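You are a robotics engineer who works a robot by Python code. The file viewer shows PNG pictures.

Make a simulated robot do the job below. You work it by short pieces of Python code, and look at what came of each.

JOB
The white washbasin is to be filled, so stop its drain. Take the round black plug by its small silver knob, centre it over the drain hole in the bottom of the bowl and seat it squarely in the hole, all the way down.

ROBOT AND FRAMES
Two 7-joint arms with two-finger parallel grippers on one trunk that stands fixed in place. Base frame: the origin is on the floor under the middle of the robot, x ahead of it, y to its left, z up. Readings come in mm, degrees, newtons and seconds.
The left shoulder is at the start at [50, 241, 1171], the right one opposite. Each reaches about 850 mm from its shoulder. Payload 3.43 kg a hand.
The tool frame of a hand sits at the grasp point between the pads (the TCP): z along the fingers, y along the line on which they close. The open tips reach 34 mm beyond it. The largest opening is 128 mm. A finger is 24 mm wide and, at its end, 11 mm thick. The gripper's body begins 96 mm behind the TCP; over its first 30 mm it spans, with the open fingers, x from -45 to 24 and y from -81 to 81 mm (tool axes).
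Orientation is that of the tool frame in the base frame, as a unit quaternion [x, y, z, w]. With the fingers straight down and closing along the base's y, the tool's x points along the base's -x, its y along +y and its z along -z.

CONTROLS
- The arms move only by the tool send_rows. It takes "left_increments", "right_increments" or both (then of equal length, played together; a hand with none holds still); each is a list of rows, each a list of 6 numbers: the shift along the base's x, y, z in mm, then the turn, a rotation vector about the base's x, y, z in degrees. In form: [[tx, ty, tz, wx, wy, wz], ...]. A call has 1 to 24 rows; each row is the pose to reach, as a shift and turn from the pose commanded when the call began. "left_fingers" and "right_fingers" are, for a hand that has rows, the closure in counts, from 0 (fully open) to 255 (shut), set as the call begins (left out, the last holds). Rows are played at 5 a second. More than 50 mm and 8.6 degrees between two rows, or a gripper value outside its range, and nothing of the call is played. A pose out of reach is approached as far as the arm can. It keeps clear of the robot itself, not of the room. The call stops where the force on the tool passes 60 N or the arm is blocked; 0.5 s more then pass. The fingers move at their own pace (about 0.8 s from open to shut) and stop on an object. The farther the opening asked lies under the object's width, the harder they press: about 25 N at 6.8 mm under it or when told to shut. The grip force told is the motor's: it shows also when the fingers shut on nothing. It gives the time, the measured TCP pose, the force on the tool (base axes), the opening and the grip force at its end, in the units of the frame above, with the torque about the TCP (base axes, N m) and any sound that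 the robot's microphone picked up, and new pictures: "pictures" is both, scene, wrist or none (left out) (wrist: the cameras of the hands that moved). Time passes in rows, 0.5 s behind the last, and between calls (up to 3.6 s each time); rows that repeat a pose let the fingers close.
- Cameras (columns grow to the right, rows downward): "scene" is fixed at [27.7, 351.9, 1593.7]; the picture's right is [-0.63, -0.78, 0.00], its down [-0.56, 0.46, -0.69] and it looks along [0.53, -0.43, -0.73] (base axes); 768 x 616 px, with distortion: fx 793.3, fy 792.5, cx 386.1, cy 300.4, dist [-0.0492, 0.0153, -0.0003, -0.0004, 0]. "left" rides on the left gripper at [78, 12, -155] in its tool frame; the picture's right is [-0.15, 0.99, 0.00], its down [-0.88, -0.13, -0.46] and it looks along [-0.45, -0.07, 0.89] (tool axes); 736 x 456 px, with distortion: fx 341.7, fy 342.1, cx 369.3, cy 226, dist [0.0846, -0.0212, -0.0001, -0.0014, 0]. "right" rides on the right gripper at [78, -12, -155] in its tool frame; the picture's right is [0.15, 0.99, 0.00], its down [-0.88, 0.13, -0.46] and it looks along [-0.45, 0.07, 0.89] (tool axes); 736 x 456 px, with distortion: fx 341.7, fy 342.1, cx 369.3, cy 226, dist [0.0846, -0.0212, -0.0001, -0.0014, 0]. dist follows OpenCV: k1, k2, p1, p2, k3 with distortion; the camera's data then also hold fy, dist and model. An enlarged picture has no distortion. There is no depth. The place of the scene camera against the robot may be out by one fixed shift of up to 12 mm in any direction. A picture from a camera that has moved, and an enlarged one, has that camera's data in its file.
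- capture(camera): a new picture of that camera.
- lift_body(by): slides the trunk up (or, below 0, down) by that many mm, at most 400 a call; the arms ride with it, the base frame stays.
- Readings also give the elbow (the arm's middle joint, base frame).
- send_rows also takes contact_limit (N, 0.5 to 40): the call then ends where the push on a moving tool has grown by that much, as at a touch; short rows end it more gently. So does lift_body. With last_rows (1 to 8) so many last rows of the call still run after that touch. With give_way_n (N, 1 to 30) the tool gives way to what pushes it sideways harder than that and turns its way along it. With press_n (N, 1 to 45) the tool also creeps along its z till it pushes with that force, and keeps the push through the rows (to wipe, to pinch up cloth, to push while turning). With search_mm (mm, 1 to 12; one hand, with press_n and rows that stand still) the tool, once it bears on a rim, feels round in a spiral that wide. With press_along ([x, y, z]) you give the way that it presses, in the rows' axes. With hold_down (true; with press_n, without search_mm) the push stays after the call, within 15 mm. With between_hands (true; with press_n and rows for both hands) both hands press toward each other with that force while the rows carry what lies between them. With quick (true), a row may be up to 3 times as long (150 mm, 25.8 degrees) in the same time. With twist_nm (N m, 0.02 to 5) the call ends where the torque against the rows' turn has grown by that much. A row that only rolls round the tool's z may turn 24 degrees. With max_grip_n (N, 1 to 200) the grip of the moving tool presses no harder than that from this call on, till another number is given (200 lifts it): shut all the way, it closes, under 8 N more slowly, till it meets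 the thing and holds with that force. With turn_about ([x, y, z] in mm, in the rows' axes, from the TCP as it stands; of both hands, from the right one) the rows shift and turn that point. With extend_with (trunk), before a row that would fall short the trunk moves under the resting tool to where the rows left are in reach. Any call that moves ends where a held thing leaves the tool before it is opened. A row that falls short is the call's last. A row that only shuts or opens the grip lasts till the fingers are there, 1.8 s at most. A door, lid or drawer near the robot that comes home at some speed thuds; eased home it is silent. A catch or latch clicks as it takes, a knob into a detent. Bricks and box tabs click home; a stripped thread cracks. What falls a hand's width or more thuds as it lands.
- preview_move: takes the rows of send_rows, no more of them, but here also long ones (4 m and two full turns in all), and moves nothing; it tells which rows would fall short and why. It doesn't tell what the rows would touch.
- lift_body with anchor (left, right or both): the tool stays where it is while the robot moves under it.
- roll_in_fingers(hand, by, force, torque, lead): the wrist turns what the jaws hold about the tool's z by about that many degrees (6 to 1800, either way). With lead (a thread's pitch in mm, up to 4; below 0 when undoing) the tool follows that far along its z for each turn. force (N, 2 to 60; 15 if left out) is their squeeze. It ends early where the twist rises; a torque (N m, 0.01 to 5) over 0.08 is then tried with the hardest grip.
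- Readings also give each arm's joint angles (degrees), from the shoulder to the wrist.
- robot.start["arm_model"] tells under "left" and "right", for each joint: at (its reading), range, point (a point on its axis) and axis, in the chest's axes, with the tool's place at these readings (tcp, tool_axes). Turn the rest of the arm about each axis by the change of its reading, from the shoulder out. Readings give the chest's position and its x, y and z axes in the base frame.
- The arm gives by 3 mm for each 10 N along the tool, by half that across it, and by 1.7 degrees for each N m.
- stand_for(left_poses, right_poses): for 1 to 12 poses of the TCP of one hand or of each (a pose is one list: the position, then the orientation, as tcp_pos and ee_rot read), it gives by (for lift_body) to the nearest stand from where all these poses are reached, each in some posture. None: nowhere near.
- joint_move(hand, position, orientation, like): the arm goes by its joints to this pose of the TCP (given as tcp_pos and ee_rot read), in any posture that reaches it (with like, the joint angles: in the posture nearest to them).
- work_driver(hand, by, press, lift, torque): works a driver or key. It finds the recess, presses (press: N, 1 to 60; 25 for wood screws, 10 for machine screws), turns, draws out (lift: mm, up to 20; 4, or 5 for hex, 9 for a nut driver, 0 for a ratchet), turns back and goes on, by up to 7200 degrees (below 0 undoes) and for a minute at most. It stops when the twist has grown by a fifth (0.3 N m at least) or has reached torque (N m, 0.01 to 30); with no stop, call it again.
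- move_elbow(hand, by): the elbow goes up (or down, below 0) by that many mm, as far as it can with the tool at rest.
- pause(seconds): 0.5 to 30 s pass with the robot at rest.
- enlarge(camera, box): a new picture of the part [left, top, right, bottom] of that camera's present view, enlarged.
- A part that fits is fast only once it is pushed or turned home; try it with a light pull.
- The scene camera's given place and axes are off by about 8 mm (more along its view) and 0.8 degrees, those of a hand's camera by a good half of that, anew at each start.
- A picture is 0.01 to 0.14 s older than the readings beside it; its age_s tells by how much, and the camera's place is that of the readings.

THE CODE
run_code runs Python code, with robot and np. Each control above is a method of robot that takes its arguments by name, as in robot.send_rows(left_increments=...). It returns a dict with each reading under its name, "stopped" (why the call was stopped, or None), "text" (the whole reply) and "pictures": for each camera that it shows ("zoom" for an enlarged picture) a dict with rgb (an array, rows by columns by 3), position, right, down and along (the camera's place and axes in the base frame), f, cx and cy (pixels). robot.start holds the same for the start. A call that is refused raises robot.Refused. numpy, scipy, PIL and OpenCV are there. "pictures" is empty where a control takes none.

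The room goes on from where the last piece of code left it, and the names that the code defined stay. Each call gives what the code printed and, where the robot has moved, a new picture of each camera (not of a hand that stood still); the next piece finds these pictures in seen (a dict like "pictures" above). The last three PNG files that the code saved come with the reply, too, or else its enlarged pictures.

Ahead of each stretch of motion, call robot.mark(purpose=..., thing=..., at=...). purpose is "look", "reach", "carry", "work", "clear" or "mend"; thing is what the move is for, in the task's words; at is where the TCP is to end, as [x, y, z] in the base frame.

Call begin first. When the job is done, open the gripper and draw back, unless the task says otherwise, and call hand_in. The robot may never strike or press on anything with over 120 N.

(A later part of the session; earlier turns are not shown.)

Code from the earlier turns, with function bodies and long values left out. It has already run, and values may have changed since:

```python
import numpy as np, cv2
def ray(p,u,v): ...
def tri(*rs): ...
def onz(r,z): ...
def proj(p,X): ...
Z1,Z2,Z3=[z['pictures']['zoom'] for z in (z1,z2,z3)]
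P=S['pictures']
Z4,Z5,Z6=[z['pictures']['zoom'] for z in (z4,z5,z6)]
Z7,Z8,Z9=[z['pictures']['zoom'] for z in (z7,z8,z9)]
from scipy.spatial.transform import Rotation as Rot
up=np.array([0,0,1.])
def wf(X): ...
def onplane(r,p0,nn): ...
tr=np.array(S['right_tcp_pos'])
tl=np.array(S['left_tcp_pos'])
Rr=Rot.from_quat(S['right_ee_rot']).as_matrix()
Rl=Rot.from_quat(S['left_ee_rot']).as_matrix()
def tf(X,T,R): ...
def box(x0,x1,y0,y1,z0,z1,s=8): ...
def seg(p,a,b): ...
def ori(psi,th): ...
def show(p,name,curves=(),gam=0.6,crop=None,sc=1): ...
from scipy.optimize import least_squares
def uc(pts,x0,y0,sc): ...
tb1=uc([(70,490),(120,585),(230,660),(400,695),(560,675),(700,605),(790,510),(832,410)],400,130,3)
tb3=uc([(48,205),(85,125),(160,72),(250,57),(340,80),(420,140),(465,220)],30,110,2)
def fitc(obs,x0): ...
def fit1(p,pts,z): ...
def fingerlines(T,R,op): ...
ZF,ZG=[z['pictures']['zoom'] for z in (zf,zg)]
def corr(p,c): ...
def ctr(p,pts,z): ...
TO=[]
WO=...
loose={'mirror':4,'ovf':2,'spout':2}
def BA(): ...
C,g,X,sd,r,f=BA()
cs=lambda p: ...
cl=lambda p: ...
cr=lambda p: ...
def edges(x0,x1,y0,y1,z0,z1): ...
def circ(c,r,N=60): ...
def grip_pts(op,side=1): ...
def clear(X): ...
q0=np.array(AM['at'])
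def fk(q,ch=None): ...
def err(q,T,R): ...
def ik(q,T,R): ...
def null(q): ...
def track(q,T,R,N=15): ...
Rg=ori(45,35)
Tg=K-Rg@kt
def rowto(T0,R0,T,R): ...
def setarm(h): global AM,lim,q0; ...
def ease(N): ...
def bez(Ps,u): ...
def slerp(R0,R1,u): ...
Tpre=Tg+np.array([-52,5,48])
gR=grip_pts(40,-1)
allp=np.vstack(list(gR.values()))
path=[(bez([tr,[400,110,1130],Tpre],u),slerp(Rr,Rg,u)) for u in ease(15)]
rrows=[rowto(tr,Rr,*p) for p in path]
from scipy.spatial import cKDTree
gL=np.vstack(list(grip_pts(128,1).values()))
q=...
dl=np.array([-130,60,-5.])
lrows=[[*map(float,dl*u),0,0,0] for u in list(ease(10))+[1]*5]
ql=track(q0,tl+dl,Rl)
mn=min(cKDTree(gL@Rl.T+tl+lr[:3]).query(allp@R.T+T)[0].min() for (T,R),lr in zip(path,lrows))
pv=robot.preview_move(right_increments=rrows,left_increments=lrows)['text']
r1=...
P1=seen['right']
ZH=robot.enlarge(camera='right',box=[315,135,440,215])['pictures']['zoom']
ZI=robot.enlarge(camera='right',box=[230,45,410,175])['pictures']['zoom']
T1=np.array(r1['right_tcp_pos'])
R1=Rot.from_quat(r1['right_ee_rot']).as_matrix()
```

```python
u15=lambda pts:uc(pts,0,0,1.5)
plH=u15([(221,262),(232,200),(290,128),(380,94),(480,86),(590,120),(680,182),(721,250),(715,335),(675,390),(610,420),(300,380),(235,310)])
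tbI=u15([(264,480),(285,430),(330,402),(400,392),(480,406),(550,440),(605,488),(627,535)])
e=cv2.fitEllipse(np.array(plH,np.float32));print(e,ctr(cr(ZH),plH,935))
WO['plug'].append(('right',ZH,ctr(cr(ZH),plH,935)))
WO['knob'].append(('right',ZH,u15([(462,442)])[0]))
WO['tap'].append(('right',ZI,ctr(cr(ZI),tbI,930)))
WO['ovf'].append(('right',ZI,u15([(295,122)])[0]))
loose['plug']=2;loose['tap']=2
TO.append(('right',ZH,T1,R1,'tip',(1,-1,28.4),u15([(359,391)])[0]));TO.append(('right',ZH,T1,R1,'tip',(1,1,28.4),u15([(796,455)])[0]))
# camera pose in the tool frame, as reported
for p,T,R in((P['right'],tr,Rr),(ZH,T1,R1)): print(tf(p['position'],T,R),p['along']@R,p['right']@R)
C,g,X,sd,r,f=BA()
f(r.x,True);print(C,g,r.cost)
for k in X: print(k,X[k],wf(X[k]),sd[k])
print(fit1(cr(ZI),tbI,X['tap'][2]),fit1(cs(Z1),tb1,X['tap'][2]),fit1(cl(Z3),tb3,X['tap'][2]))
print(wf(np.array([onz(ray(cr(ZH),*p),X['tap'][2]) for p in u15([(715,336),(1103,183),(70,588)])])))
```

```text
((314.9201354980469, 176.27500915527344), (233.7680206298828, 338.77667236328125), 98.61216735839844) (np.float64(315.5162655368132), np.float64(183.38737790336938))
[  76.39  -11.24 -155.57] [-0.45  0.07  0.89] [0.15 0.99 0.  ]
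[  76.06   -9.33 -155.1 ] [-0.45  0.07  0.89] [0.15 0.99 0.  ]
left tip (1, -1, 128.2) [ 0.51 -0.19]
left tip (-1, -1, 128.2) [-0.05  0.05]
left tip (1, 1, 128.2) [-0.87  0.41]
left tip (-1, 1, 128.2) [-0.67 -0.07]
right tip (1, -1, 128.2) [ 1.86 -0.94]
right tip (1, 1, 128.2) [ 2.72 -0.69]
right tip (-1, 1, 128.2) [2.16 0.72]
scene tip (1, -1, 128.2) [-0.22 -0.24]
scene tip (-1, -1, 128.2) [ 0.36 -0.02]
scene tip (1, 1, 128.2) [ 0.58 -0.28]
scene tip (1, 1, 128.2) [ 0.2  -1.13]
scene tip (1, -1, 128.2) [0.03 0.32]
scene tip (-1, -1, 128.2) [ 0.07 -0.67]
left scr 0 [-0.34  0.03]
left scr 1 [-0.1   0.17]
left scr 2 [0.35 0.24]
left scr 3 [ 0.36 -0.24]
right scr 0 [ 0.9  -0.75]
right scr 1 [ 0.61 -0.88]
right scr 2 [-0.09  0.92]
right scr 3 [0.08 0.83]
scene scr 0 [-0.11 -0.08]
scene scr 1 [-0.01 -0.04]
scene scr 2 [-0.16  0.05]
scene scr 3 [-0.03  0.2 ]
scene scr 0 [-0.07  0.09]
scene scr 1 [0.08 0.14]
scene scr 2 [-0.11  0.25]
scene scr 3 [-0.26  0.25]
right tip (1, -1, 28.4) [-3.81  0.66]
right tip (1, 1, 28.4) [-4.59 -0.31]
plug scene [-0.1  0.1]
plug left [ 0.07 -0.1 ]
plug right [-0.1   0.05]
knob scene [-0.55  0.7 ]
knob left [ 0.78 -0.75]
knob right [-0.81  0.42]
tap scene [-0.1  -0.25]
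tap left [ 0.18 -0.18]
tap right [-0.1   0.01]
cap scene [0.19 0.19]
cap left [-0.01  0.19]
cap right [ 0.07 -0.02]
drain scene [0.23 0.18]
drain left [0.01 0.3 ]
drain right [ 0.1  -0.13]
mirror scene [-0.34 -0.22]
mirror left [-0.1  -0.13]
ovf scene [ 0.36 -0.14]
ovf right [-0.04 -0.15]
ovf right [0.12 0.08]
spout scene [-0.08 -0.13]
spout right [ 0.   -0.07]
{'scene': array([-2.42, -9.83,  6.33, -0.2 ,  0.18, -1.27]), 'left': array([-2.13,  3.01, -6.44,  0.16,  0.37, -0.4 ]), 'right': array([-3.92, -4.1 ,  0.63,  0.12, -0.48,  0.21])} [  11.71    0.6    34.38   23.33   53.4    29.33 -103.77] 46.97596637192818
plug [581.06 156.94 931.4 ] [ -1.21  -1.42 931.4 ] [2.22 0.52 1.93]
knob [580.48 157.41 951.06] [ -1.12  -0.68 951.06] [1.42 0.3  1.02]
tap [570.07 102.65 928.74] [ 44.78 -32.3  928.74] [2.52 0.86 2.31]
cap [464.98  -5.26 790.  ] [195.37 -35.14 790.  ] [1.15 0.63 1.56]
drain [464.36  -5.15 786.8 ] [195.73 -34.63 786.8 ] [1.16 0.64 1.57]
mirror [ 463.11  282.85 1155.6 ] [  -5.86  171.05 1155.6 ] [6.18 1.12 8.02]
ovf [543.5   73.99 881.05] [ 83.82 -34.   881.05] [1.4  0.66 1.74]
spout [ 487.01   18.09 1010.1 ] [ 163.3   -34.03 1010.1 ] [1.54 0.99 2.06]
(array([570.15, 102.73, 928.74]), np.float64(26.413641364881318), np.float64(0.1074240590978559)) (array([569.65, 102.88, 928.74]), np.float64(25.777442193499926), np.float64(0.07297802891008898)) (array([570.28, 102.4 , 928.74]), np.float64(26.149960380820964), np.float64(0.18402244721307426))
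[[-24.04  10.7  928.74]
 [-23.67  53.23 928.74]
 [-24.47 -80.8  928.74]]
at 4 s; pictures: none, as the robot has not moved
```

```python
np.set_printoptions(precision=4,suppress=True)
for p,T,R in((P['right'],tr,Rr),(ZG,tr,Rr),(P1,T1,R1),(ZH,T1,R1),(ZI,T1,R1),(P['left'],tl,Rl)): print(tf(p['position'],T,R),p['along']@R,p['right']@R)
print(Tpre,T1,Rot.from_matrix(Rg).as_quat(),r1['right_ee_rot'])
np.set_printoptions(precision=2,suppress=True)
MA=Rr.T@np.stack([P['right']['right'],P['right']['down'],P['right']['along']],1);MP=np.array([78,-12,-155.])
def mount(p,T,R):
    q=dict(p);q['position']=T+R@MP;q['right'],q['down'],q['along']=(R@MA).T;return q
for p in (P['right'],Z5,Z8,ZF,ZG): p.update(mount(p,tr,Rr))
for p in (P1,ZH,ZI): p.update(mount(p,T1,R1))
C,g,X,sd,r,f=BA()
f(r.x,True);print(C,g,r.cost)
for k in X: print(k,X[k],wf(X[k]),sd[k])
print(fit1(cr(ZI),tbI,X['tap'][2]),fit1(cs(Z1),tb1,X['tap'][2]),fit1(cl(Z3),tb3,X['tap'][2]))
for z in(926,928):
  print(wf(np.array([onz(ray(cr(ZH),*p),z) for p in u15([(715,336),(1103,183),(70,588)])]+[onz(ray(cs(Z1),*p),z) for p in uc([(260,0),(0,672)],130,200,3)]+[onz(ray(cl(Z3),*p),z) for p in uc([(980,240),(735,520)],30,110,2)])))
```

```text
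[  76.3886  -11.2412 -155.5702] [-0.4522  0.0668  0.8893] [0.1481 0.989  0.0009]
[  76.3886  -11.2412 -155.5702] [-0.4522  0.0668  0.8893] [0.1481 0.989  0.0009]
[  76.057    -9.3275 -155.095 ] [-0.4496  0.0669  0.8906] [0.1486 0.9889 0.0007]
[  76.057    -9.3275 -155.095 ] [-0.4496  0.0669  0.8906] [0.1486 0.9889 0.0007]
[  76.057    -9.3275 -155.095 ] [-0.4496  0.0669  0.8906] [0.1486 0.9889 0.0007]
[  78.2762   11.9566 -154.1   ] [-0.4506 -0.0677  0.8901] [-0.1476  0.9891  0.0005]
[ 509.3018  162.2001 1025.7891] [ 509.1  161.7 1025. ] [ 0.0027  0.9537 -0.0009  0.3007] [0.002, 0.953, -0.001, 0.303]
left tip (1, -1, 128.2) [0.73 0.42]
left tip (-1, -1, 128.2) [0.21 0.18]
left tip (1, 1, 128.2) [-0.29  0.35]
left tip (-1, 1, 128.2) [-0.02 -0.53]
right tip (1, -1, 128.2) [-0.81 -0.5 ]
right tip (1, 1, 128.2) [ 0.66 -0.46]
right tip (-1, 1, 128.2) [0.27 0.5 ]
scene tip (1, -1, 128.2) [-0.32 -0.2 ]
scene tip (-1, -1, 128.2) [0.32 0.15]
scene tip (1, 1, 128.2) [ 0.27 -0.1 ]
scene tip (1, 1, 128.2) [ 0.04 -1.14]
scene tip (1, -1, 128.2) [-0.13  0.28]
scene tip (-1, -1, 128.2) [-0.01 -0.6 ]
left scr 0 [-0.29  0.14]
left scr 1 [-0.32  0.24]
left scr 2 [0.01 0.09]
left scr 3 [ 0.07 -0.49]
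right scr 0 [-0.06 -0.02]
right scr 1 [ 0.39 -0.46]
right scr 2 [-0.04  0.57]
right scr 3 [-0.4   0.09]
scene scr 0 [-0.22 -0.01]
scene scr 1 [-0.06 -0.01]
scene scr 2 [-0.08  0.02]
scene scr 3 [0.13 0.13]
scene scr 0 [-0.13  0.09]
scene scr 1 [0.09 0.11]
scene scr 2 [0.06 0.14]
scene scr 3 [-0.01  0.11]
right tip (1, -1, 28.4) [0.43 0.41]
right tip (1, 1, 28.4) [-0.29 -0.65]
plug scene [0.08 0.07]
plug left [-0.09  0.13]
plug right [ 0.08 -0.03]
knob scene [-0.14  0.6 ]
knob left [ 0.34 -0.22]
knob right [-0.37  0.22]
tap scene [ 0.13 -0.25]
tap left [-0.05  0.02]
tap right [ 0.11 -0.05]
cap scene [-0.07  0.18]
cap left [-0.09 -0.16]
cap right [-0.05  0.23]
drain scene [-0.04  0.16]
drain left [-0.08 -0.05]
drain right [-0.02  0.13]
mirror scene [-0.33 -0.21]
mirror left [-0.1  -0.12]
ovf scene [ 0.72 -0.09]
ovf right [-0.12 -0.51]
ovf right [0.23 0.3 ]
spout scene [-0.07 -0.11]
spout right [ 0.   -0.06]
{'scene': array([-2.46, -8.64,  6.62, -0.08,  0.19, -1.21]), 'left': array([-1.98,  2.67, -6.48,  0.06,  0.29, -0.32]), 'right': array([-3.61, -2.59,  0.99,  0.05, -0.25,  0.27])} [  11.65    0.65   34.31   23.7    53.25   29.25 -103.87] 15.424131959158185
plug [581.42 156.14 931.83] [ -0.9   -2.24 931.83] [2.2  0.52 1.9 ]
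knob [580.84 156.57 951.45] [ -0.79  -1.53 951.45] [1.4 0.3 1. ]
tap [570.29 101.81 929.19] [ 45.21 -33.05 929.19] [2.5  0.84 2.28]
cap [463.92  -4.   793.94] [195.24 -33.51 793.94] [1.14 0.63 1.54]
drain [463.31  -3.88 790.78] [195.59 -32.99 790.78] [1.15 0.63 1.55]
mirror [ 462.96  282.61 1155.93] [  -5.59  170.98 1155.93] [6.2  1.11 8.01]
ovf [541.26  74.27 884.71] [ 85.22 -32.23 884.71] [1.39 0.65 1.72]
spout [ 485.96   18.67 1012.05] [ 163.63  -32.88 1012.05] [1.53 0.99 2.04]
(array([570.29, 101.71, 929.19]), np.float64(26.376032928578987), np.float64(0.11795307371352415)) (array([570.05, 102.39, 929.19]), np.float64(25.75850083656056), np.float64(0.07295098082815432)) (array([570.28, 101.85, 929.19]), np.float64(26.14438431773808), np.float64(0.18684896176258853))
[[-27.26   7.2  926.  ]
 [-26.76  50.62 926.  ]
 [-27.97 -86.19 926.  ]
 [-27.63 -42.56 926.  ]
 [-27.43  16.55 926.  ]
 [-27.9   19.92 926.  ]
 [-27.7  -35.1  926.  ]]
[[-25.09   8.8  928.  ]
 [-24.59  51.73 928.  ]
 [-25.79 -83.54 928.  ]
 [-26.79 -40.89 928.  ]
 [-26.6   18.04 928.  ]
 [-27.23  21.03 928.  ]
 [-27.04 -33.72 928.  ]]
at 4 s; pictures: none, as the robot has not moved
```

```python
K=X['knob'].copy()
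kt=np.array([-1,0.8,28.]);Rg2=ori(41.5,35);Tg2=K-Rg2@kt
g_=grip_pts(28.4,-1);bb=np.vstack([g_['b'],g_['c'],g_['cam']])
path=[(bez([Tpre,Tg2+[-16,1,20],Tg2],u),slerp(Rg,Rg2,u)) for u in np.linspace(0,1,13)[1:]]
ok=True
for T,R in path:
    cf=clear(g_['f']@R.T+T);cb=clear(bb@R.T+T)
    print(T,{k:round(float(v),1) for k,v in cf.items() if k in('wall','tap')},{k:int(v) for k,v in cb.items()})
    ok&=min(cf.values())>1.0 and min(cb.values())>10
if ok:
    robot.mark(purpose='reach',thing='silver knob of the plug',at=[float(v) for v in Tg2])
    r2=robot.send_rows(right_increments=[rowto(Tpre,Rg,*p) for p in path],contact_limit=6)
    print(r2['text'])
    T2=np.array(r2['right_tcp_pos']);R2=Rot.from_quat(r2['right_ee_rot']).as_matrix()
    ZJ=robot.enlarge(camera='right',box=[300,130,460,250])['pictures']['zoom'];ZJ.update(mount(ZJ,T2,R2))
    show(cr(ZJ),'a.png',[(fingerlines(T2,R2,28.4),(255,255,0)),(circ(X['knob'],10.2),(255,0,0)),(circ(X['plug'],24),(0,255,0))],gam=0.5,sc=1.5)
```

```text
[ 515.6   161.18 1020.54] {'wall': 31.8, 'tap': 20.9} {'wall': 49, 'mir': 39, 'tap': 73, 'lev': 52, 'sp': 96}
[ 521.58  160.23 1015.46] {'wall': 28.2, 'tap': 16.7} {'wall': 46, 'mir': 38, 'tap': 65, 'lev': 45, 'sp': 88}
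[ 527.25  159.35 1010.55] {'wall': 24.8, 'tap': 13.3} {'wall': 43, 'mir': 38, 'tap': 58, 'lev': 40, 'sp': 81}
[ 532.6   158.55 1005.8 ] {'wall': 21.5, 'tap': 10.8} {'wall': 40, 'mir': 37, 'tap': 51, 'lev': 34, 'sp': 74}
[ 537.63  157.83 1001.22] {'wall': 18.4, 'tap': 9.1} {'wall': 37, 'mir': 37, 'tap': 45, 'lev': 29, 'sp': 67}
[542.35 157.17 996.81] {'wall': 15.5, 'tap': 8.3} {'wall': 35, 'mir': 38, 'tap': 39, 'lev': 25, 'sp': 61}
[546.75 156.6  992.56] {'wall': 12.8, 'tap': 5.5} {'wall': 32, 'mir': 39, 'tap': 35, 'lev': 22, 'sp': 55}
[550.84 156.1  988.48] {'wall': 10.2, 'tap': 3.4} {'wall': 30, 'mir': 40, 'tap': 30, 'lev': 19, 'sp': 49}
[554.61 155.67 984.57] {'wall': 7.9, 'tap': 2.0} {'wall': 28, 'mir': 42, 'tap': 26, 'lev': 17, 'sp': 44}
[558.07 155.31 980.82] {'wall': 5.7, 'tap': 1.2} {'wall': 26, 'mir': 44, 'tap': 22, 'lev': 16, 'sp': 39}
[561.21 155.04 977.23] {'wall': 3.6, 'tap': 0.8} {'wall': 24, 'mir': 46, 'tap': 19, 'lev': 15, 'sp': 34}
[564.03 154.83 973.82] {'wall': 1.8, 'tap': 0.5} {'wall': 23, 'mir': 47, 'tap': 16, 'lev': 14, 'sp': 29}
at 4 s; pictures: none, as the robot has not moved
```

```python
# tap axis and radius from silhouette lines in three views
sil=[(cr(ZH),u15([(133,215),(98,410),(64,620)])),(cr(ZI),u15([(590,590),(278,540),(243,675)])),
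     (cs(Z1),uc([(88,320),(35,5),(775,290),(742,5)],400,130,3)+[(384,5)]),(cl(Z3),uc([(425,290),(372,500),(45,265),(2,350)],30,110,2))]
def ft(x):
    r=[]
    for p,pts in sil:
        for q_ in pts:
            o,d=ray(p,*q_);d2=d[:2]/np.linalg.norm(d[:2]);v=x[:2]-o[:2];r.append(abs(v[0]*d2[1]-v[1]*d2[0])-x[2])
    return np.array(r)
rt=least_squares(ft,[570,102,22]);print(rt.x,rt.fun,wf([*rt.x[:2],0]))
for nm,p,T,R,q_,op in[('step',ZF,tr,Rr,(172,251),128.2),('belowstep',ZF,tr,Rr,(255,249),128.2),('far',ZF,tr,Rr,(0,396),128.2),('tip',ZF,tr,Rr,(415,103),128.2),('step',ZG,tr,Rr,(572,335),128.2),('far',ZG,tr,Rr,(693,452),128.2),('step',ZH,T1,R1,u15([(42,630)])[0],28.4),('below',ZH,T1,R1,u15([(132,630)])[0],28.4),('tip',ZH,T1,R1,u15([(192,415)])[0],28.4),('mid',ZH,T1,R1,u15([(168,510)])[0],28.4)]:
    Y=tf(onplane(ray(cr(p),*q_),T+R[:,0]*11,R[:,0]),T,R);print(nm,Y,round(abs(Y[1])-op/2,1))
```

```text
[570.27 101.99  22.28] [-0.01 -0.05  0.22 -0.64 -0.05 -0.44  0.39 -0.14 -0.04  0.35  0.35 -0.95
  0.82  0.03  0.16] [ 45.1  -32.91   0.  ]
step [ 11.   -80.67  -7.75] 16.6
belowstep [ 11.   -75.08  -5.33] 11.0
far [ 11.   -81.17 -34.15] 17.1
tip [ 11.   -74.23  33.56] 10.1
step [11.   81.35 -7.72] 17.3
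far [ 11.    82.32 -25.83] 18.2
step [ 11.   -30.55  -7.97] 16.3
below [ 11.   -25.81  -6.47] 11.6
tip [ 11.   -25.61  27.57] 11.4
mid [ 11.   -25.56  11.12] 11.4
at 4 s; pictures: none, as the robot has not moved
```

```python
def fing(op):
    h=op/2
    return np.vstack([box(-11,11,s*h,s*(h+11.4),-6,31,2) for s in(1,-1)]+[box(-11.6,11.6,s*h,s*(h+9),31,34.3,2) for s in(1,-1)]+[box(-11.5,11.5,s*h,s*(h+17),-96,-7,2) for s in(1,-1)])
kt=np.array([-1,0,28.]);Rg2=ori(45,35);Tg2=K-Rg2@kt+np.array([0,0.2,0.4])
ff=fing(25)
path=[(bez([Tpre,Tg2+[-16,1,20],Tg2],u),slerp(Rg,Rg2,u)) for u in np.linspace(0,1,13)[1:]]
ok=True
for T,R in path:
    cf=clear(ff@R.T+T);cb=clear(bb@R.T+T)
    print(T,{k:round(float(v),1) for k,v in cf.items() if k in('wall','tap')},{k:int(v) for k,v in cb.items()})
    ok&=min(cf.values())>1.0 and min(cb.values())>10
def look(r,box_,name,extra=(),sc=1.5):
    T=np.array(r['right_tcp_pos']);R=Rot.from_quat(r['right_ee_rot']).as_matrix()
    Z=robot.enlarge(camera='right',box=box_)['pictures']['zoom'];Z.update(mount(Z,T,R))
    show(cr(Z),name,list(extra),gam=0.5,sc=sc);return T,R,Z
if ok:
    robot.mark(purpose='reach',thing='silver knob of the plug',at=[float(v) for v in Tg2])
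    r2=robot.send_rows(right_increments=[rowto(Tpre,Rg,*p) for p in path],right_fingers=206,contact_limit=6)
    print(r2['text'])
    T2,R2,ZJ=look(r2,[300,130,460,250],'a.png',[(circ(X['knob'],10.2),(255,0,0)),(circ(X['plug'],24),(0,255,0))])
```

```text
[ 515.59  161.5  1020.61] {'wall': 33.3, 'tap': 22.9} {'wall': 48, 'mir': 38, 'tap': 73, 'lev': 52, 'sp': 96}
[ 521.56  160.85 1015.59] {'wall': 29.5, 'tap': 18.9} {'wall': 45, 'mir': 37, 'tap': 66, 'lev': 47, 'sp': 89}
[ 527.22  160.24 1010.73] {'wall': 25.9, 'tap': 15.6} {'wall': 41, 'mir': 36, 'tap': 59, 'lev': 41, 'sp': 82}
[ 532.56  159.68 1006.03] {'wall': 22.5, 'tap': 13.0} {'wall': 38, 'mir': 35, 'tap': 52, 'lev': 36, 'sp': 75}
[ 537.59  159.16 1001.49] {'wall': 19.3, 'tap': 11.3} {'wall': 34, 'mir': 34, 'tap': 46, 'lev': 32, 'sp': 69}
[542.3  158.7  997.11] {'wall': 16.3, 'tap': 10.3} {'wall': 31, 'mir': 34, 'tap': 41, 'lev': 28, 'sp': 63}
[546.7  158.27 992.89] {'wall': 13.4, 'tap': 9.8} {'wall': 29, 'mir': 35, 'tap': 37, 'lev': 25, 'sp': 58}
[550.78 157.9  988.84] {'wall': 10.8, 'tap': 7.6} {'wall': 26, 'mir': 37, 'tap': 32, 'lev': 23, 'sp': 52}
[554.55 157.57 984.94] {'wall': 8.4, 'tap': 5.7} {'wall': 23, 'mir': 39, 'tap': 29, 'lev': 21, 'sp': 47}
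[558.   157.29 981.21] {'wall': 6.1, 'tap': 4.3} {'wall': 21, 'mir': 41, 'tap': 25, 'lev': 20, 'sp': 42}
[561.14 157.05 977.63] {'wall': 4.0, 'tap': 3.4} {'wall': 19, 'mir': 42, 'tap': 22, 'lev': 19, 'sp': 38}
[563.96 156.86 974.22] {'wall': 2.2, 'tap': 3.0} {'wall': 17, 'mir': 44, 'tap': 19, 'lev': 19, 'sp': 34}
time: 6.9
left_tcp_pos: [272.4, 309.1, 1177.8]
left_ee_rot: [-0.001, 1.0, 0.0, 0.0]
left_wrist_force: [0.7, 0.1, 0.3]
left_moment: [-0.05, -0.01, -0.04]
left_width: 128.2
left_grasp_force: 0.1
left_joint angles: [-11.3, 113.1, 53.6, 121.0, 132.9, -108.9, 51.9]
left_elbow: [86.6, 516.6, 1300.9]
right_tcp_pos: [563.3, 156.6, 975.8]
right_ee_rot: [0.002, 0.953, -0.001, 0.303]
right_wrist_force: [-0.3, 1.3, -0.1]
right_moment: [-0.01, 0.0, -0.03]
right_width: 24.1
right_grasp_force: 0.0
right_joint angles: [96.0, -17.8, -99.0, 59.4, -114.6, 77.0, -97.5]
right_elbow: [337.2, -126.8, 1200.2]
right joints allow a turn about the tool's z of: [150.0, 0.0]
trunk travel left (down, up): [-342.0, 59.0]
chest position: [0.8, -0.7, 1170.4]
chest axes: [[1.0, 0.0, 0.0], [0.0, 1.0, 0.0], [0.0, 0.0, 1.0]]
at 7 s; pictures: scene, right, a.png
```

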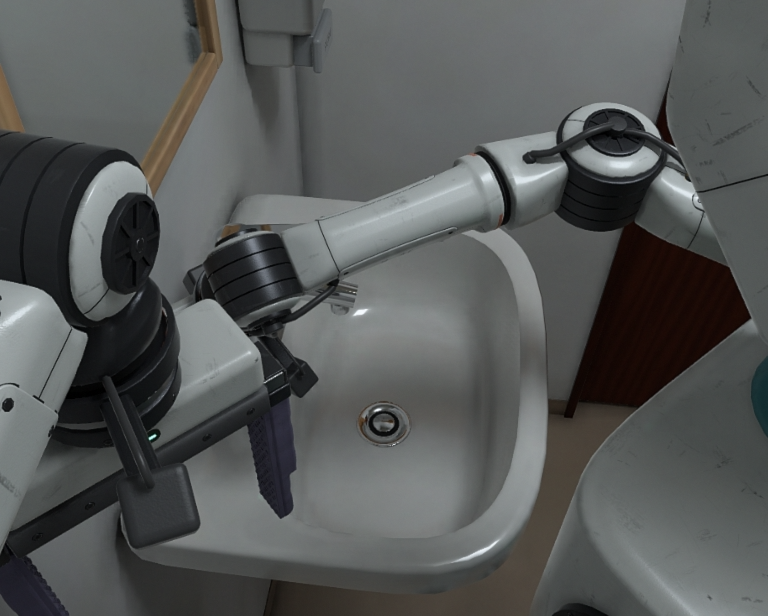

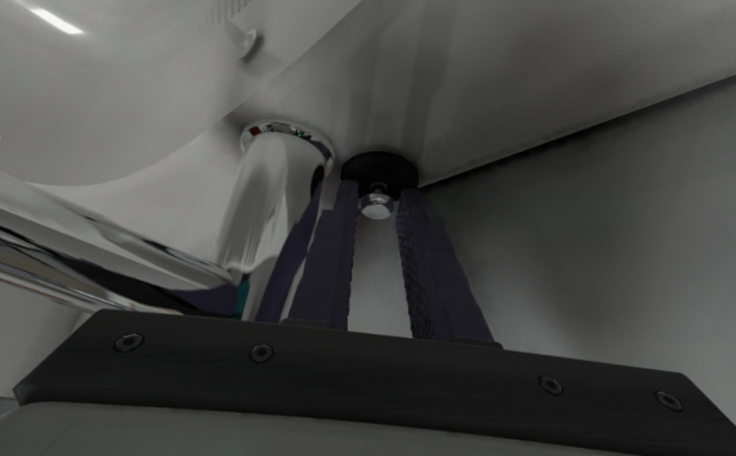

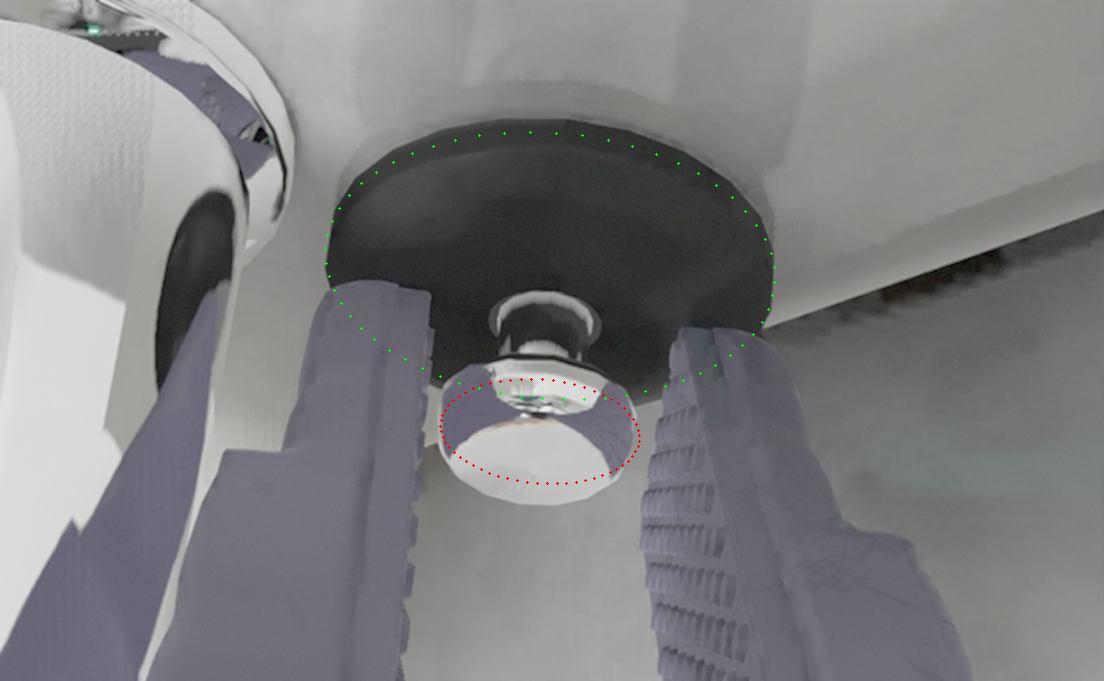

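```python
print(tf(K,T2,R2))
robot.mark(purpose='reach',thing='silver knob of the plug',at=[float(v) for v in Tg2])
r3=robot.send_rows(right_increments=[[0,0,0,0,0,0]],right_fingers=255)
print(r3['text'])
T3,R3,ZK=look(r3,[300,130,460,250],'a.png',[(circ(X['knob'],10.2),(255,0,0)),(circ(X['plug'],24),(0,255,0))])
print(tf(K,T3,R3))
```

```text
[-0.26  0.06 30.01]
time: 7.5
left_tcp_pos: [272.4, 309.0, 1177.8]
left_ee_rot: [-0.001, 1.0, 0.0, 0.0]
left_wrist_force: [0.2, 0.2, -0.6]
left_mean force: [-0.01, -0.38, -0.52]
left_moment: [0.0, -0.02, 0.01]
left_width: 128.2
left_grasp_force: 0.1
left_joint angles: [-11.3, 113.1, 53.6, 121.0, 132.9, -108.9, 51.9]
left_elbow: [86.6, 516.6, 1300.9]
right_tcp_pos: [563.3, 156.5, 975.9]
right_ee_rot: [0.002, 0.953, -0.001, 0.303]
right_wrist_force: [0.2, -1.3, 1.2]
right_mean force: [0.26, -0.18, 0.1]
right_moment: [-0.01, 0.0, -0.02]
right_width: 19.0
right_grasp_force: 25.3
right_joint angles: [96.0, -17.8, -99.0, 59.4, -114.6, 77.0, -97.5]
right_elbow: [337.2, -126.8, 1200.2]
right joints allow a turn about the tool's z of: [150.0, 0.0]
trunk travel left (down, up): [-342.0, 59.0]
chest position: [0.8, -0.7, 1170.4]
chest axes: [[1.0, 0.0, 0.0], [0.0, 1.0, 0.0001], [0.0, -0.0001, 1.0]]
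[-0.2   0.16 30.09]
at 7 s; pictures: scene, right, a.png
```

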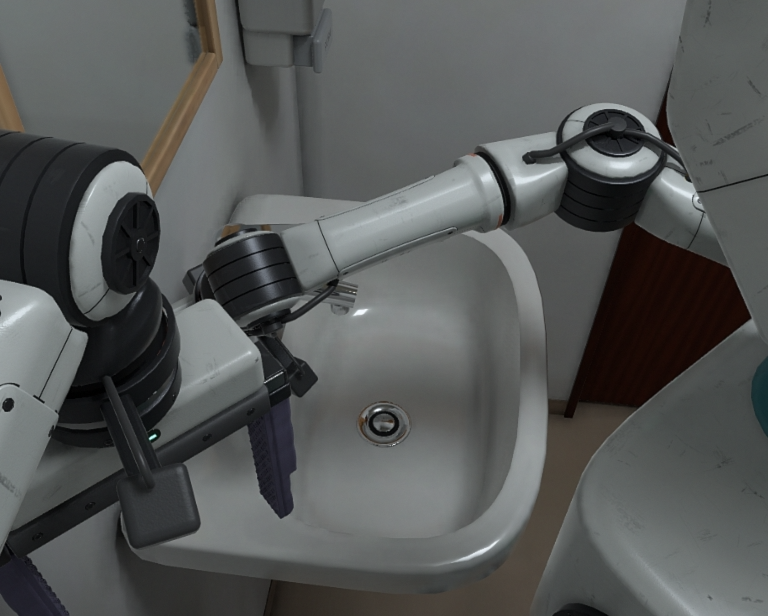

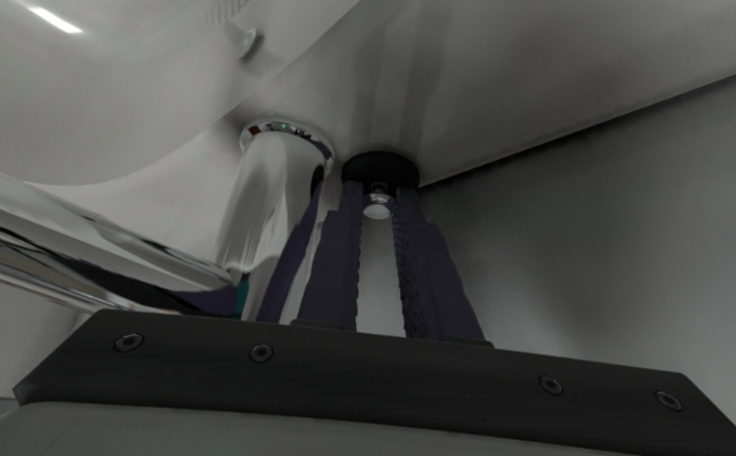

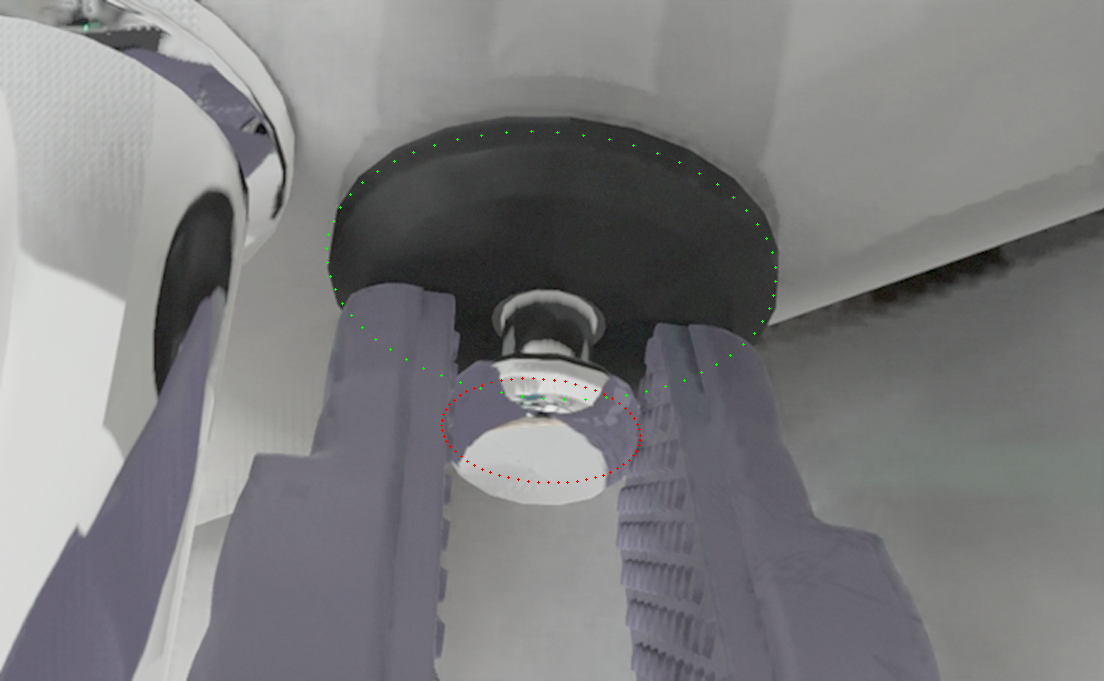

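```python
kt3=tf(K,T3,R3)+[0,0.2,0]; ax3=R3.T@up
D=X['drain'].copy()
Rd=ori(69,35)
Kd=np.array([D[0],D[1],850.])
ktc=tf(K,Tg2,Rg2)
plugp=np.vstack([circ(K+[0,0,-26],22,24),circ(K+[0,0,-18],24,24)]);plugp=tf(plugp,T3,R3)
def bowl(Y):
    p=wf(Y)-wf(D)
    a=np.where(p[:,0]>0,p[:,0]/146,p[:,0]/112);rho=(abs(a)**3.5+abs(p[:,1]/215)**3.5)**(1/3.5)
    zz=np.where(rho<1,5+134*(1-np.sqrt(np.clip(1-rho**2,0,1))),139)
    return (p[:,2]-zz).min()
g_=grip_pts(19,-1);allp=np.vstack([fing(19),g_['b'],g_['c'],g_['cam']])
CP=[K,K+[-15,4,35],[455,175,985],[455,80,880],[D[0],D[1],880],Kd]
us=np.linspace(0,1,400);cur=np.array([bez(CP,u) for u in us]);s_=np.r_[0,np.cumsum(np.linalg.norm(np.diff(cur,axis=0),axis=1))]
path=[];q=np.array(r3['right_joint angles']);TL=np.array(r3['left_tcp_pos']);tree=cKDTree(gL@Rl.T+TL)
for e_ in ease(18):
    Kp=bez(CP,np.interp(e_*s_[-1],s_,us));w_=np.clip((e_-0.15)/0.8,0,1);R=slerp(Rg2,Rd,w_*w_*(3-2*w_))
    T=Kp-R@(ktc*(1-e_)+kt3*e_);path.append((T,R));Y=allp@R.T+T;Yp=plugp@R.T+T;q=ik(q,T,R)
    print(Kp.round(),{k:int(v) for k,v in clear(Y).items()},'plug',int(min(clear(Yp).values())),'bowl',int(bowl(Y)),int(bowl(Yp)),'left',int(tree.query(Y)[0].min()),q.round())
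rows=[rowto(Tg2,Rg2,*p) for p in path]
print('final bowl',bowl(np.vstack([g_['b'],g_['c'],g_['cam']])@R.T+T-[0,0,38]))
print(robot.preview_move(right_increments=rows+[rowto(Tg2,Rg2,T-[0,0,45],R)])['text'])
```

```text
[580. 157. 954.] {'wall': 4, 'mir': 42, 'tap': 6, 'lev': 19, 'sp': 23} plug 2 bowl 11 -3 left 106 [  96.  -18.  -99.   60. -114.   77.  -97.]
[575. 158. 959.] {'wall': 7, 'mir': 40, 'tap': 7, 'lev': 20, 'sp': 24} plug 4 bowl 17 1 left 101 [  97.  -18.  -98.   61. -114.   78.  -97.]
[566. 159. 965.] {'wall': 13, 'mir': 38, 'tap': 12, 'lev': 25, 'sp': 27} plug 10 bowl 23 7 left 92 [  98.  -17.  -98.   63. -114.   79.  -95.]
[552. 158. 968.] {'wall': 24, 'mir': 43, 'tap': 14, 'lev': 34, 'sp': 34} plug 13 bowl 26 10 left 80 [  98.  -17.  -97.   67. -114.   81.  -93.]
[534. 155. 968.] {'wall': 38, 'mir': 54, 'tap': 19, 'lev': 45, 'sp': 43} plug 18 bowl 26 10 left 67 [  99.  -16.  -97.   72. -114.   83.  -89.]
[516. 149. 963.] {'wall': 55, 'mir': 70, 'tap': 28, 'lev': 56, 'sp': 51} plug 24 bowl 21 5 left 56 [  99.  -15.  -98.   76. -114.   85.  -85.]
[500. 138. 954.] {'wall': 74, 'mir': 88, 'tap': 39, 'lev': 68, 'sp': 58} plug 32 bowl 12 -3 left 50 [  99.  -14.  -98.   81. -115.   87.  -79.]
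[487. 124. 942.] {'wall': 93, 'mir': 106, 'tap': 50, 'lev': 81, 'sp': 63} plug 39 bowl 1 -14 left 50 [  98.  -13.  -99.   85. -115.   89.  -74.]
[477. 107. 929.] {'wall': 112, 'mir': 124, 'tap': 58, 'lev': 85, 'sp': 65} plug 47 bowl 22 -19 left 56 [  97.  -12. -101.   88. -115.   91.  -69.]
[470.  89. 916.] {'wall': 125, 'mir': 140, 'tap': 62, 'lev': 89, 'sp': 66} plug 54 bowl 64 35 left 62 [  96.  -10. -102.   91. -116.   92.  -64.]
[465.  70. 904.] {'wall': 137, 'mir': 155, 'tap': 67, 'lev': 95, 'sp': 69} plug 63 bowl 69 45 left 72 [  95.   -9. -103.   93. -116.   94.  -59.]
[463.  52. 893.] {'wall': 147, 'mir': 170, 'tap': 74, 'lev': 98, 'sp': 63} plug 71 bowl 69 48 left 85 [  94.   -7. -104.   95. -117.   94.  -56.]
[462.  35. 883.] {'wall': 157, 'mir': 183, 'tap': 82, 'lev': 99, 'sp': 56} plug 81 bowl 66 47 left 99 [  93.   -5. -105.   97. -117.   95.  -53.]
[462.  20. 874.] {'wall': 166, 'mir': 195, 'tap': 90, 'lev': 101, 'sp': 50} plug 89 bowl 62 44 left 114 [  92.   -3. -106.   98. -118.   95.  -52.]
[462.   8. 866.] {'wall': 174, 'mir': 203, 'tap': 98, 'lev': 103, 'sp': 45} plug 97 bowl 57 39 left 127 [  92.   -2. -108.  100. -119.   94.  -51.]
[463.  -1. 859.] {'wall': 179, 'mir': 210, 'tap': 103, 'lev': 106, 'sp': 44} plug 102 bowl 51 33 left 137 [  91.   -0. -108.  101. -120.   93.  -50.]
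[463.  -4. 852.] {'wall': 181, 'mir': 214, 'tap': 105, 'lev': 110, 'sp': 46} plug 104 bowl 45 28 left 142 [  91.   -0. -109.  101. -121.   93.  -50.]
[463.  -4. 850.] {'wall': 182, 'mir': 215, 'tap': 105, 'lev': 111, 'sp': 46} plug 104 bowl 42 25 left 144 [  91.   -0. -109.  101. -121.   93.  -50.]
final bowl 48.639605753857516
every row is in reach
at 7 s; pictures: scene
```

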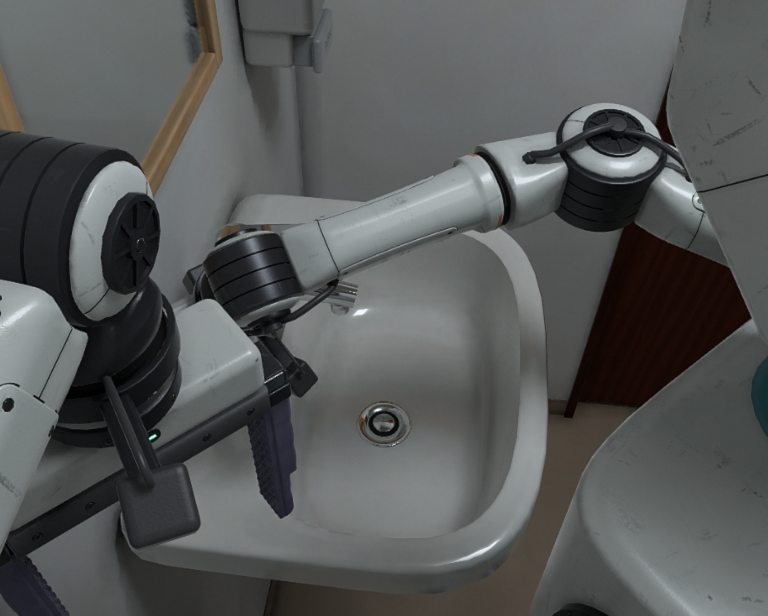

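```python
Kd=np.array([D[0],D[1],858.])
CP=[K,K+[-22,5,32],[490,165,985],[455,115,1005],[450,60,975],[D[0],D[1],905],Kd]
cur=np.array([bez(CP,u) for u in us]);s_=np.r_[0,np.cumsum(np.linalg.norm(np.diff(cur,axis=0),axis=1))]
path=[];q=np.array(r3['right_joint angles']);ok=True
for i,e_ in enumerate(ease(18)):
    Kp=bez(CP,np.interp(e_*s_[-1],s_,us));w_=np.clip((e_-0.3)/0.7,0,1);R=slerp(Rg2,Rd,w_*w_*(3-2*w_))
    T=Kp-R@(ktc*(1-e_)+kt3*e_);path.append((T,R));Y=allp@R.T+T;Yp=plugp@R.T+T;q=ik(q,T,R)
    c=clear(Y);lf=tree.query(Y)[0].min()
    print(Kp.round(),{k:int(v) for k,v in c.items()},'plug',int(min(clear(Yp).values())),'bowl',int(bowl(Y)),int(bowl(Yp)),'left',int(lf),q.round())
    if i>=3: ok&=bowl(Yp)>=12 and min(c.values())>=12 and lf>40 and min(clear(Yp).values())>10
rows=[rowto(Tg2,Rg2,*p) for p in path]
pv=robot.preview_move(right_increments=rows+[rowto(Tg2,Rg2,T-[0,0,52],R)])['text'];print(pv,ok)
if ok and 'every row' in pv:
    Tc,Rc=path[-1]
    robot.mark(purpose='carry',thing='round black plug',at=[float(v) for v in Tc])
    r4=robot.send_rows(right_increments=rows);print(r4['text'])
    T4=np.array(r4['right_tcp_pos']);R4=Rot.from_quat(r4['right_ee_rot']).as_matrix()
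    held=lambda Y,T,R:tf(Y,T3,R3)@R.T+T
    T4,R4,ZL=look(r4,[280,90,490,230],'a.png',[(held(circ(X['knob'],10.2),T4,R4),(255,0,0)),(held(circ(X['plug'],24),T4,R4),(0,255,0)),(circ(D,18.8),(255,255,0))])
```

```text
[579. 157. 954.] {'wall': 5, 'mir': 43, 'tap': 6, 'lev': 19, 'sp': 23} plug 2 bowl 11 -3 left 106 [  96.  -18.  -99.   60. -114.   77.  -97.]
[574. 158. 959.] {'wall': 8, 'mir': 41, 'tap': 8, 'lev': 21, 'sp': 25} plug 5 bowl 17 1 left 100 [  97.  -18.  -98.   61. -114.   78.  -96.]
[564. 158. 966.] {'wall': 15, 'mir': 38, 'tap': 12, 'lev': 26, 'sp': 28} plug 10 bowl 24 8 left 91 [  98.  -17.  -98.   64. -114.   80.  -95.]
[549. 158. 973.] {'wall': 26, 'mir': 41, 'tap': 14, 'lev': 35, 'sp': 33} plug 13 bowl 31 15 left 79 [  99.  -16.  -97.   67. -113.   82.  -93.]
[531. 154. 979.] {'wall': 41, 'mir': 52, 'tap': 20, 'lev': 45, 'sp': 40} plug 18 bowl 37 21 left 66 [ 100.  -15.  -96.   73. -113.   84.  -89.]
[512. 145. 983.] {'wall': 61, 'mir': 68, 'tap': 30, 'lev': 53, 'sp': 47} plug 26 bowl 41 25 left 58 [ 101.  -13.  -96.   79. -113.   86.  -86.]
[493. 131. 984.] {'wall': 85, 'mir': 88, 'tap': 43, 'lev': 64, 'sp': 48} plug 36 bowl 42 26 left 59 [ 102.  -10.  -95.   86. -113.   88.  -82.]
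[478. 112. 981.] {'wall': 109, 'mir': 110, 'tap': 58, 'lev': 77, 'sp': 46} plug 46 bowl 51 23 left 67 [ 102.   -8.  -96.   92. -113.   90.  -77.]
[468.  90. 972.] {'wall': 131, 'mir': 130, 'tap': 66, 'lev': 79, 'sp': 41} plug 56 bowl 121 92 left 78 [ 102.   -5.  -96.   97. -113.   92.  -72.]
[462.  68. 960.] {'wall': 150, 'mir': 147, 'tap': 72, 'lev': 81, 'sp': 37} plug 64 bowl 129 105 left 88 [ 101.   -4.  -98.  100. -113.   93.  -67.]
[460.  49. 944.] {'wall': 162, 'mir': 161, 'tap': 79, 'lev': 81, 'sp': 43} plug 74 bowl 124 103 left 96 [  99.   -2.  -99.  102. -114.   95.  -63.]
[460.  32. 928.] {'wall': 169, 'mir': 172, 'tap': 87, 'lev': 80, 'sp': 50} plug 84 bowl 113 94 left 105 [  98.   -1. -101.  103. -115.   95.  -59.]
[460.  18. 911.] {'wall': 174, 'mir': 182, 'tap': 93, 'lev': 83, 'sp': 54} plug 92 bowl 100 82 left 115 [  96.   -1. -103.  103. -116.   96.  -55.]
[461.   8. 895.] {'wall': 177, 'mir': 193, 'tap': 99, 'lev': 89, 'sp': 49} plug 97 bowl 86 68 left 122 [  95.   -0. -105.  103. -117.   95.  -53.]
[462.   1. 880.] {'wall': 180, 'mir': 202, 'tap': 102, 'lev': 95, 'sp': 43} plug 101 bowl 72 55 left 130 [  93.    0. -106.  102. -118.   95.  -52.]
[463.  -3. 868.] {'wall': 181, 'mir': 210, 'tap': 104, 'lev': 101, 'sp': 42} plug 103 bowl 61 43 left 135 [  92.    0. -107.  102. -119.   94.  -51.]
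[463.  -4. 861.] {'wall': 182, 'mir': 212, 'tap': 105, 'lev': 105, 'sp': 43} plug 104 bowl 53 36 left 139 [  92.    0. -108.  102. -120.   94.  -51.]
[463.  -4. 858.] {'wall': 182, 'mir': 212, 'tap': 105, 'lev': 106, 'sp': 44} plug 104 bowl 50 33 left 140 [  91.    0. -108.  101. -120.   93.  -50.]
every row is in reach True
time: 11.4
left_tcp_pos: [272.4, 309.1, 1177.7]
left_ee_rot: [-0.001, 1.0, 0.0, 0.0]
left_wrist_force: [0.6, 0.3, -0.1]
left_moment: [-0.01, -0.01, -0.01]
left_width: 128.2
left_grasp_force: 0.0
left_joint angles: [-11.3, 113.0, 53.6, 121.1, 132.8, -108.9, 52.0]
left_elbow: [87.8, 519.2, 1299.9]
right_tcp_pos: [448.8, 3.7, 882.8]
right_ee_rot: [0.2, 0.932, -0.065, 0.296]
right_wrist_force: [0.0, -0.5, -0.6]
right_moment: [0.0, -0.03, -0.03]
right_width: 18.9
right_grasp_force: 25.5
right_joint angles: [91.2, 0.3, -108.7, 101.3, -120.6, 93.4, -50.7]
right_elbow: [359.1, -225.4, 1170.8]
right joints allow a turn about the tool's z of: [240.0, -130.0]
trunk travel left (down, up): [-342.0, 59.0]
chest position: [0.8, -0.7, 1171.0]
chest axes: [[1.0, 0.0, 0.0], [0.0, 1.0, 0.0], [0.0, 0.0, 1.0]]
at 11 s; pictures: scene, right, a.png
```

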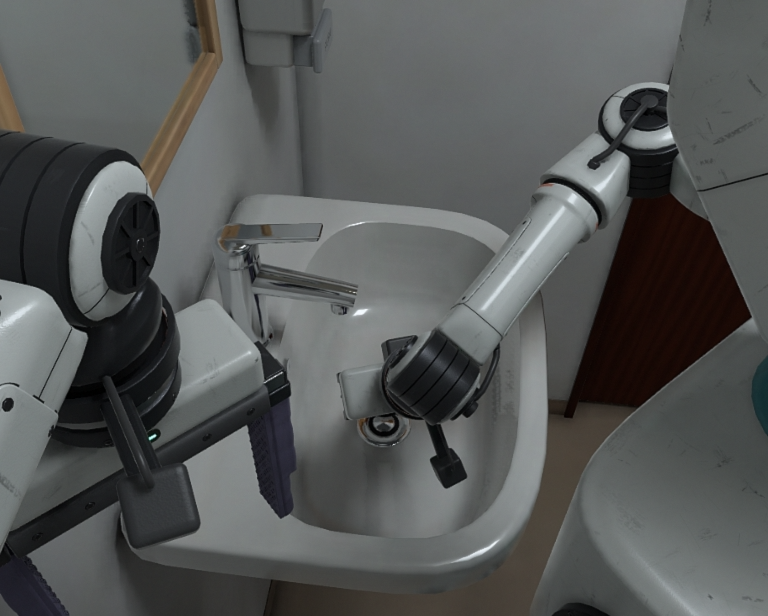

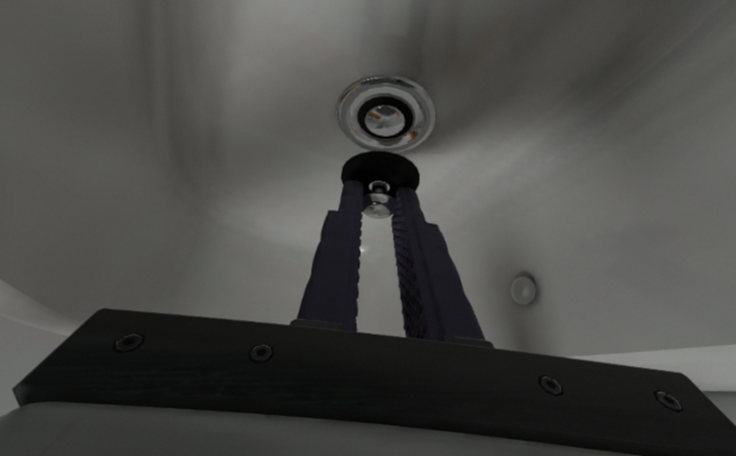

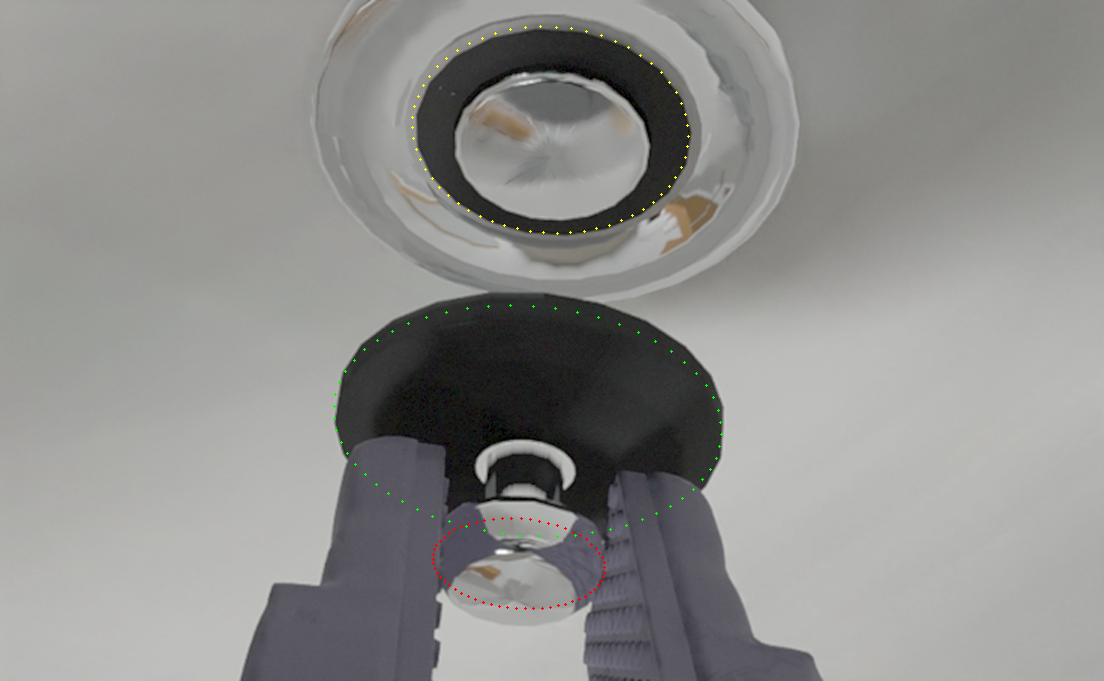

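```python
_,_,ZM=look(r4,[315,68,457,158],'a.png')
def darkring(p,seedbox,thr):
    g=cv2.cvtColor(p['rgb'],cv2.COLOR_RGB2GRAY);m=(cv2.GaussianBlur(g,(0,0),1)<thr).astype(np.uint8)
    cs_,_=cv2.findContours(m,cv2.RETR_EXTERNAL,cv2.CHAIN_APPROX_NONE)
    c=[c for c in cs_ if cv2.pointPolygonTest(c,seedbox,False)>0][0][:,0]
    return [tuple(map(float,v)) for v in c[::12]]
WO['drain']=[]
for cam,p,cf_,seed in(('scene',Z2,cs,(377,312)),('left',Z4,cl,(362,231)),('right',Z5,cr,(368,239)),('right',ZL,cr,(368,87))):
    try:
        pts=darkring(p,seed,45);ft_=fit1(cf_(p),pts,D[2]);print(cam,ft_,ctr(cf_(p),pts,D[2]))
        WO['drain'].append((cam,p,ctr(cf_(p),pts,D[2])))
    except Exception as ex: print(cam,ex);WO['drain'].append((cam,p,seed))
WO['knob'].append(('right',ZJ,u15([(539,431)])[0]))
C,g,X,sd,r,f=BA();print(C,r.cost)
for k in ('knob','plug','drain','cap'): print(k,X[k],sd[k])
D=X['drain']
o2=[(220,300),(260,222),(370,180),(480,215),(536,315),(495,405),(385,450),(270,410)]
o4=[(237,205),(270,135),(340,113),(430,150),(485,250),(455,320),(385,346),(285,305)]
o5=[(246,245),(285,160),(375,124),(460,155),(491,225),(455,310),(360,352),(275,315)]
for z in(790,794,798,802):
    print(z,[fit1(p,o,z)[:2] for p,o in((cs(Z2),o2),(cl(Z4),o4),(cr(Z5),o5))])
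show(cr(ZM),'a.png',[(circ(D,18.5),(255,255,0)),(circ(D+[0,0,0],33),(255,0,0)),(circ(D+[0,0,4],33),(0,255,0))],sc=1.5,gam=.7)
```

```text
scene (array([463.5 ,  -3.92, 790.78]), np.float64(18.601400607364404), np.float64(0.06130268011013284)) (np.float64(376.4086111109573), np.float64(312.07512871961393))
left (array([463.55,  -4.17, 790.78]), np.float64(18.283630297502537), np.float64(0.07444874291126691)) (np.float64(361.10270891146354), np.float64(231.87759347614502))
right (array([463.52,  -3.98, 790.78]), np.float64(18.409566991742523), np.float64(0.0791382624533003)) (np.float64(367.45112059888436), np.float64(239.94529830642844))
right (array([463.73,  -3.45, 790.78]), np.float64(18.856136381592503), np.float64(0.18236525006660279)) (np.float64(368.50871070173577), np.float64(92.22363913595643))
{'scene': array([-1.98, -8.37,  6.52, -0.06,  0.15, -1.2 ]), 'left': array([-2.08,  2.53, -6.44,  0.02,  0.34, -0.32]), 'right': array([-3.64, -2.72,  1.03,  0.02, -0.24,  0.25])} 16.157021762401257
knob [581.58 156.59 950.83] [1.13 0.2  0.79]
plug [581.93 156.21 931.49] [2.1  0.51 1.87]
drain [463.89  -3.6  790.65] [0.96 0.43 1.03]
cap [464.29  -3.81 793.66] [0.97 0.57 1.44]
790 [(array([464.21,  -4.3 , 790.  ]), np.float64(33.33818744365152)), (array([464.33,  -4.32, 790.  ]), np.float64(33.04057319258975)), (array([464.03,  -3.46, 790.  ]), np.float64(33.32078405654477))]
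794 [(array([462.09,  -2.56, 794.  ]), np.float64(33.17247301037342)), (array([463.31,  -2.42, 794.  ]), np.float64(32.801619115943176)), (array([462.61,  -4.43, 794.  ]), np.float64(33.07210809805506))]
798 [(array([459.97,  -0.81, 798.  ]), np.float64(33.006758577091404)), (array([462.29,  -0.51, 798.  ]), np.float64(32.5626650404257)), (array([461.19,  -5.4 , 798.  ]), np.float64(32.82343213981518))]
802 [(array([457.85,   0.93, 802.  ]), np.float64(32.841044143684385)), (array([461.27,   1.39, 802.  ]), np.float64(32.323710962599755)), (array([459.78,  -6.37, 802.  ]), np.float64(32.574756181504746))]
at 11 s; pictures: a.png
```

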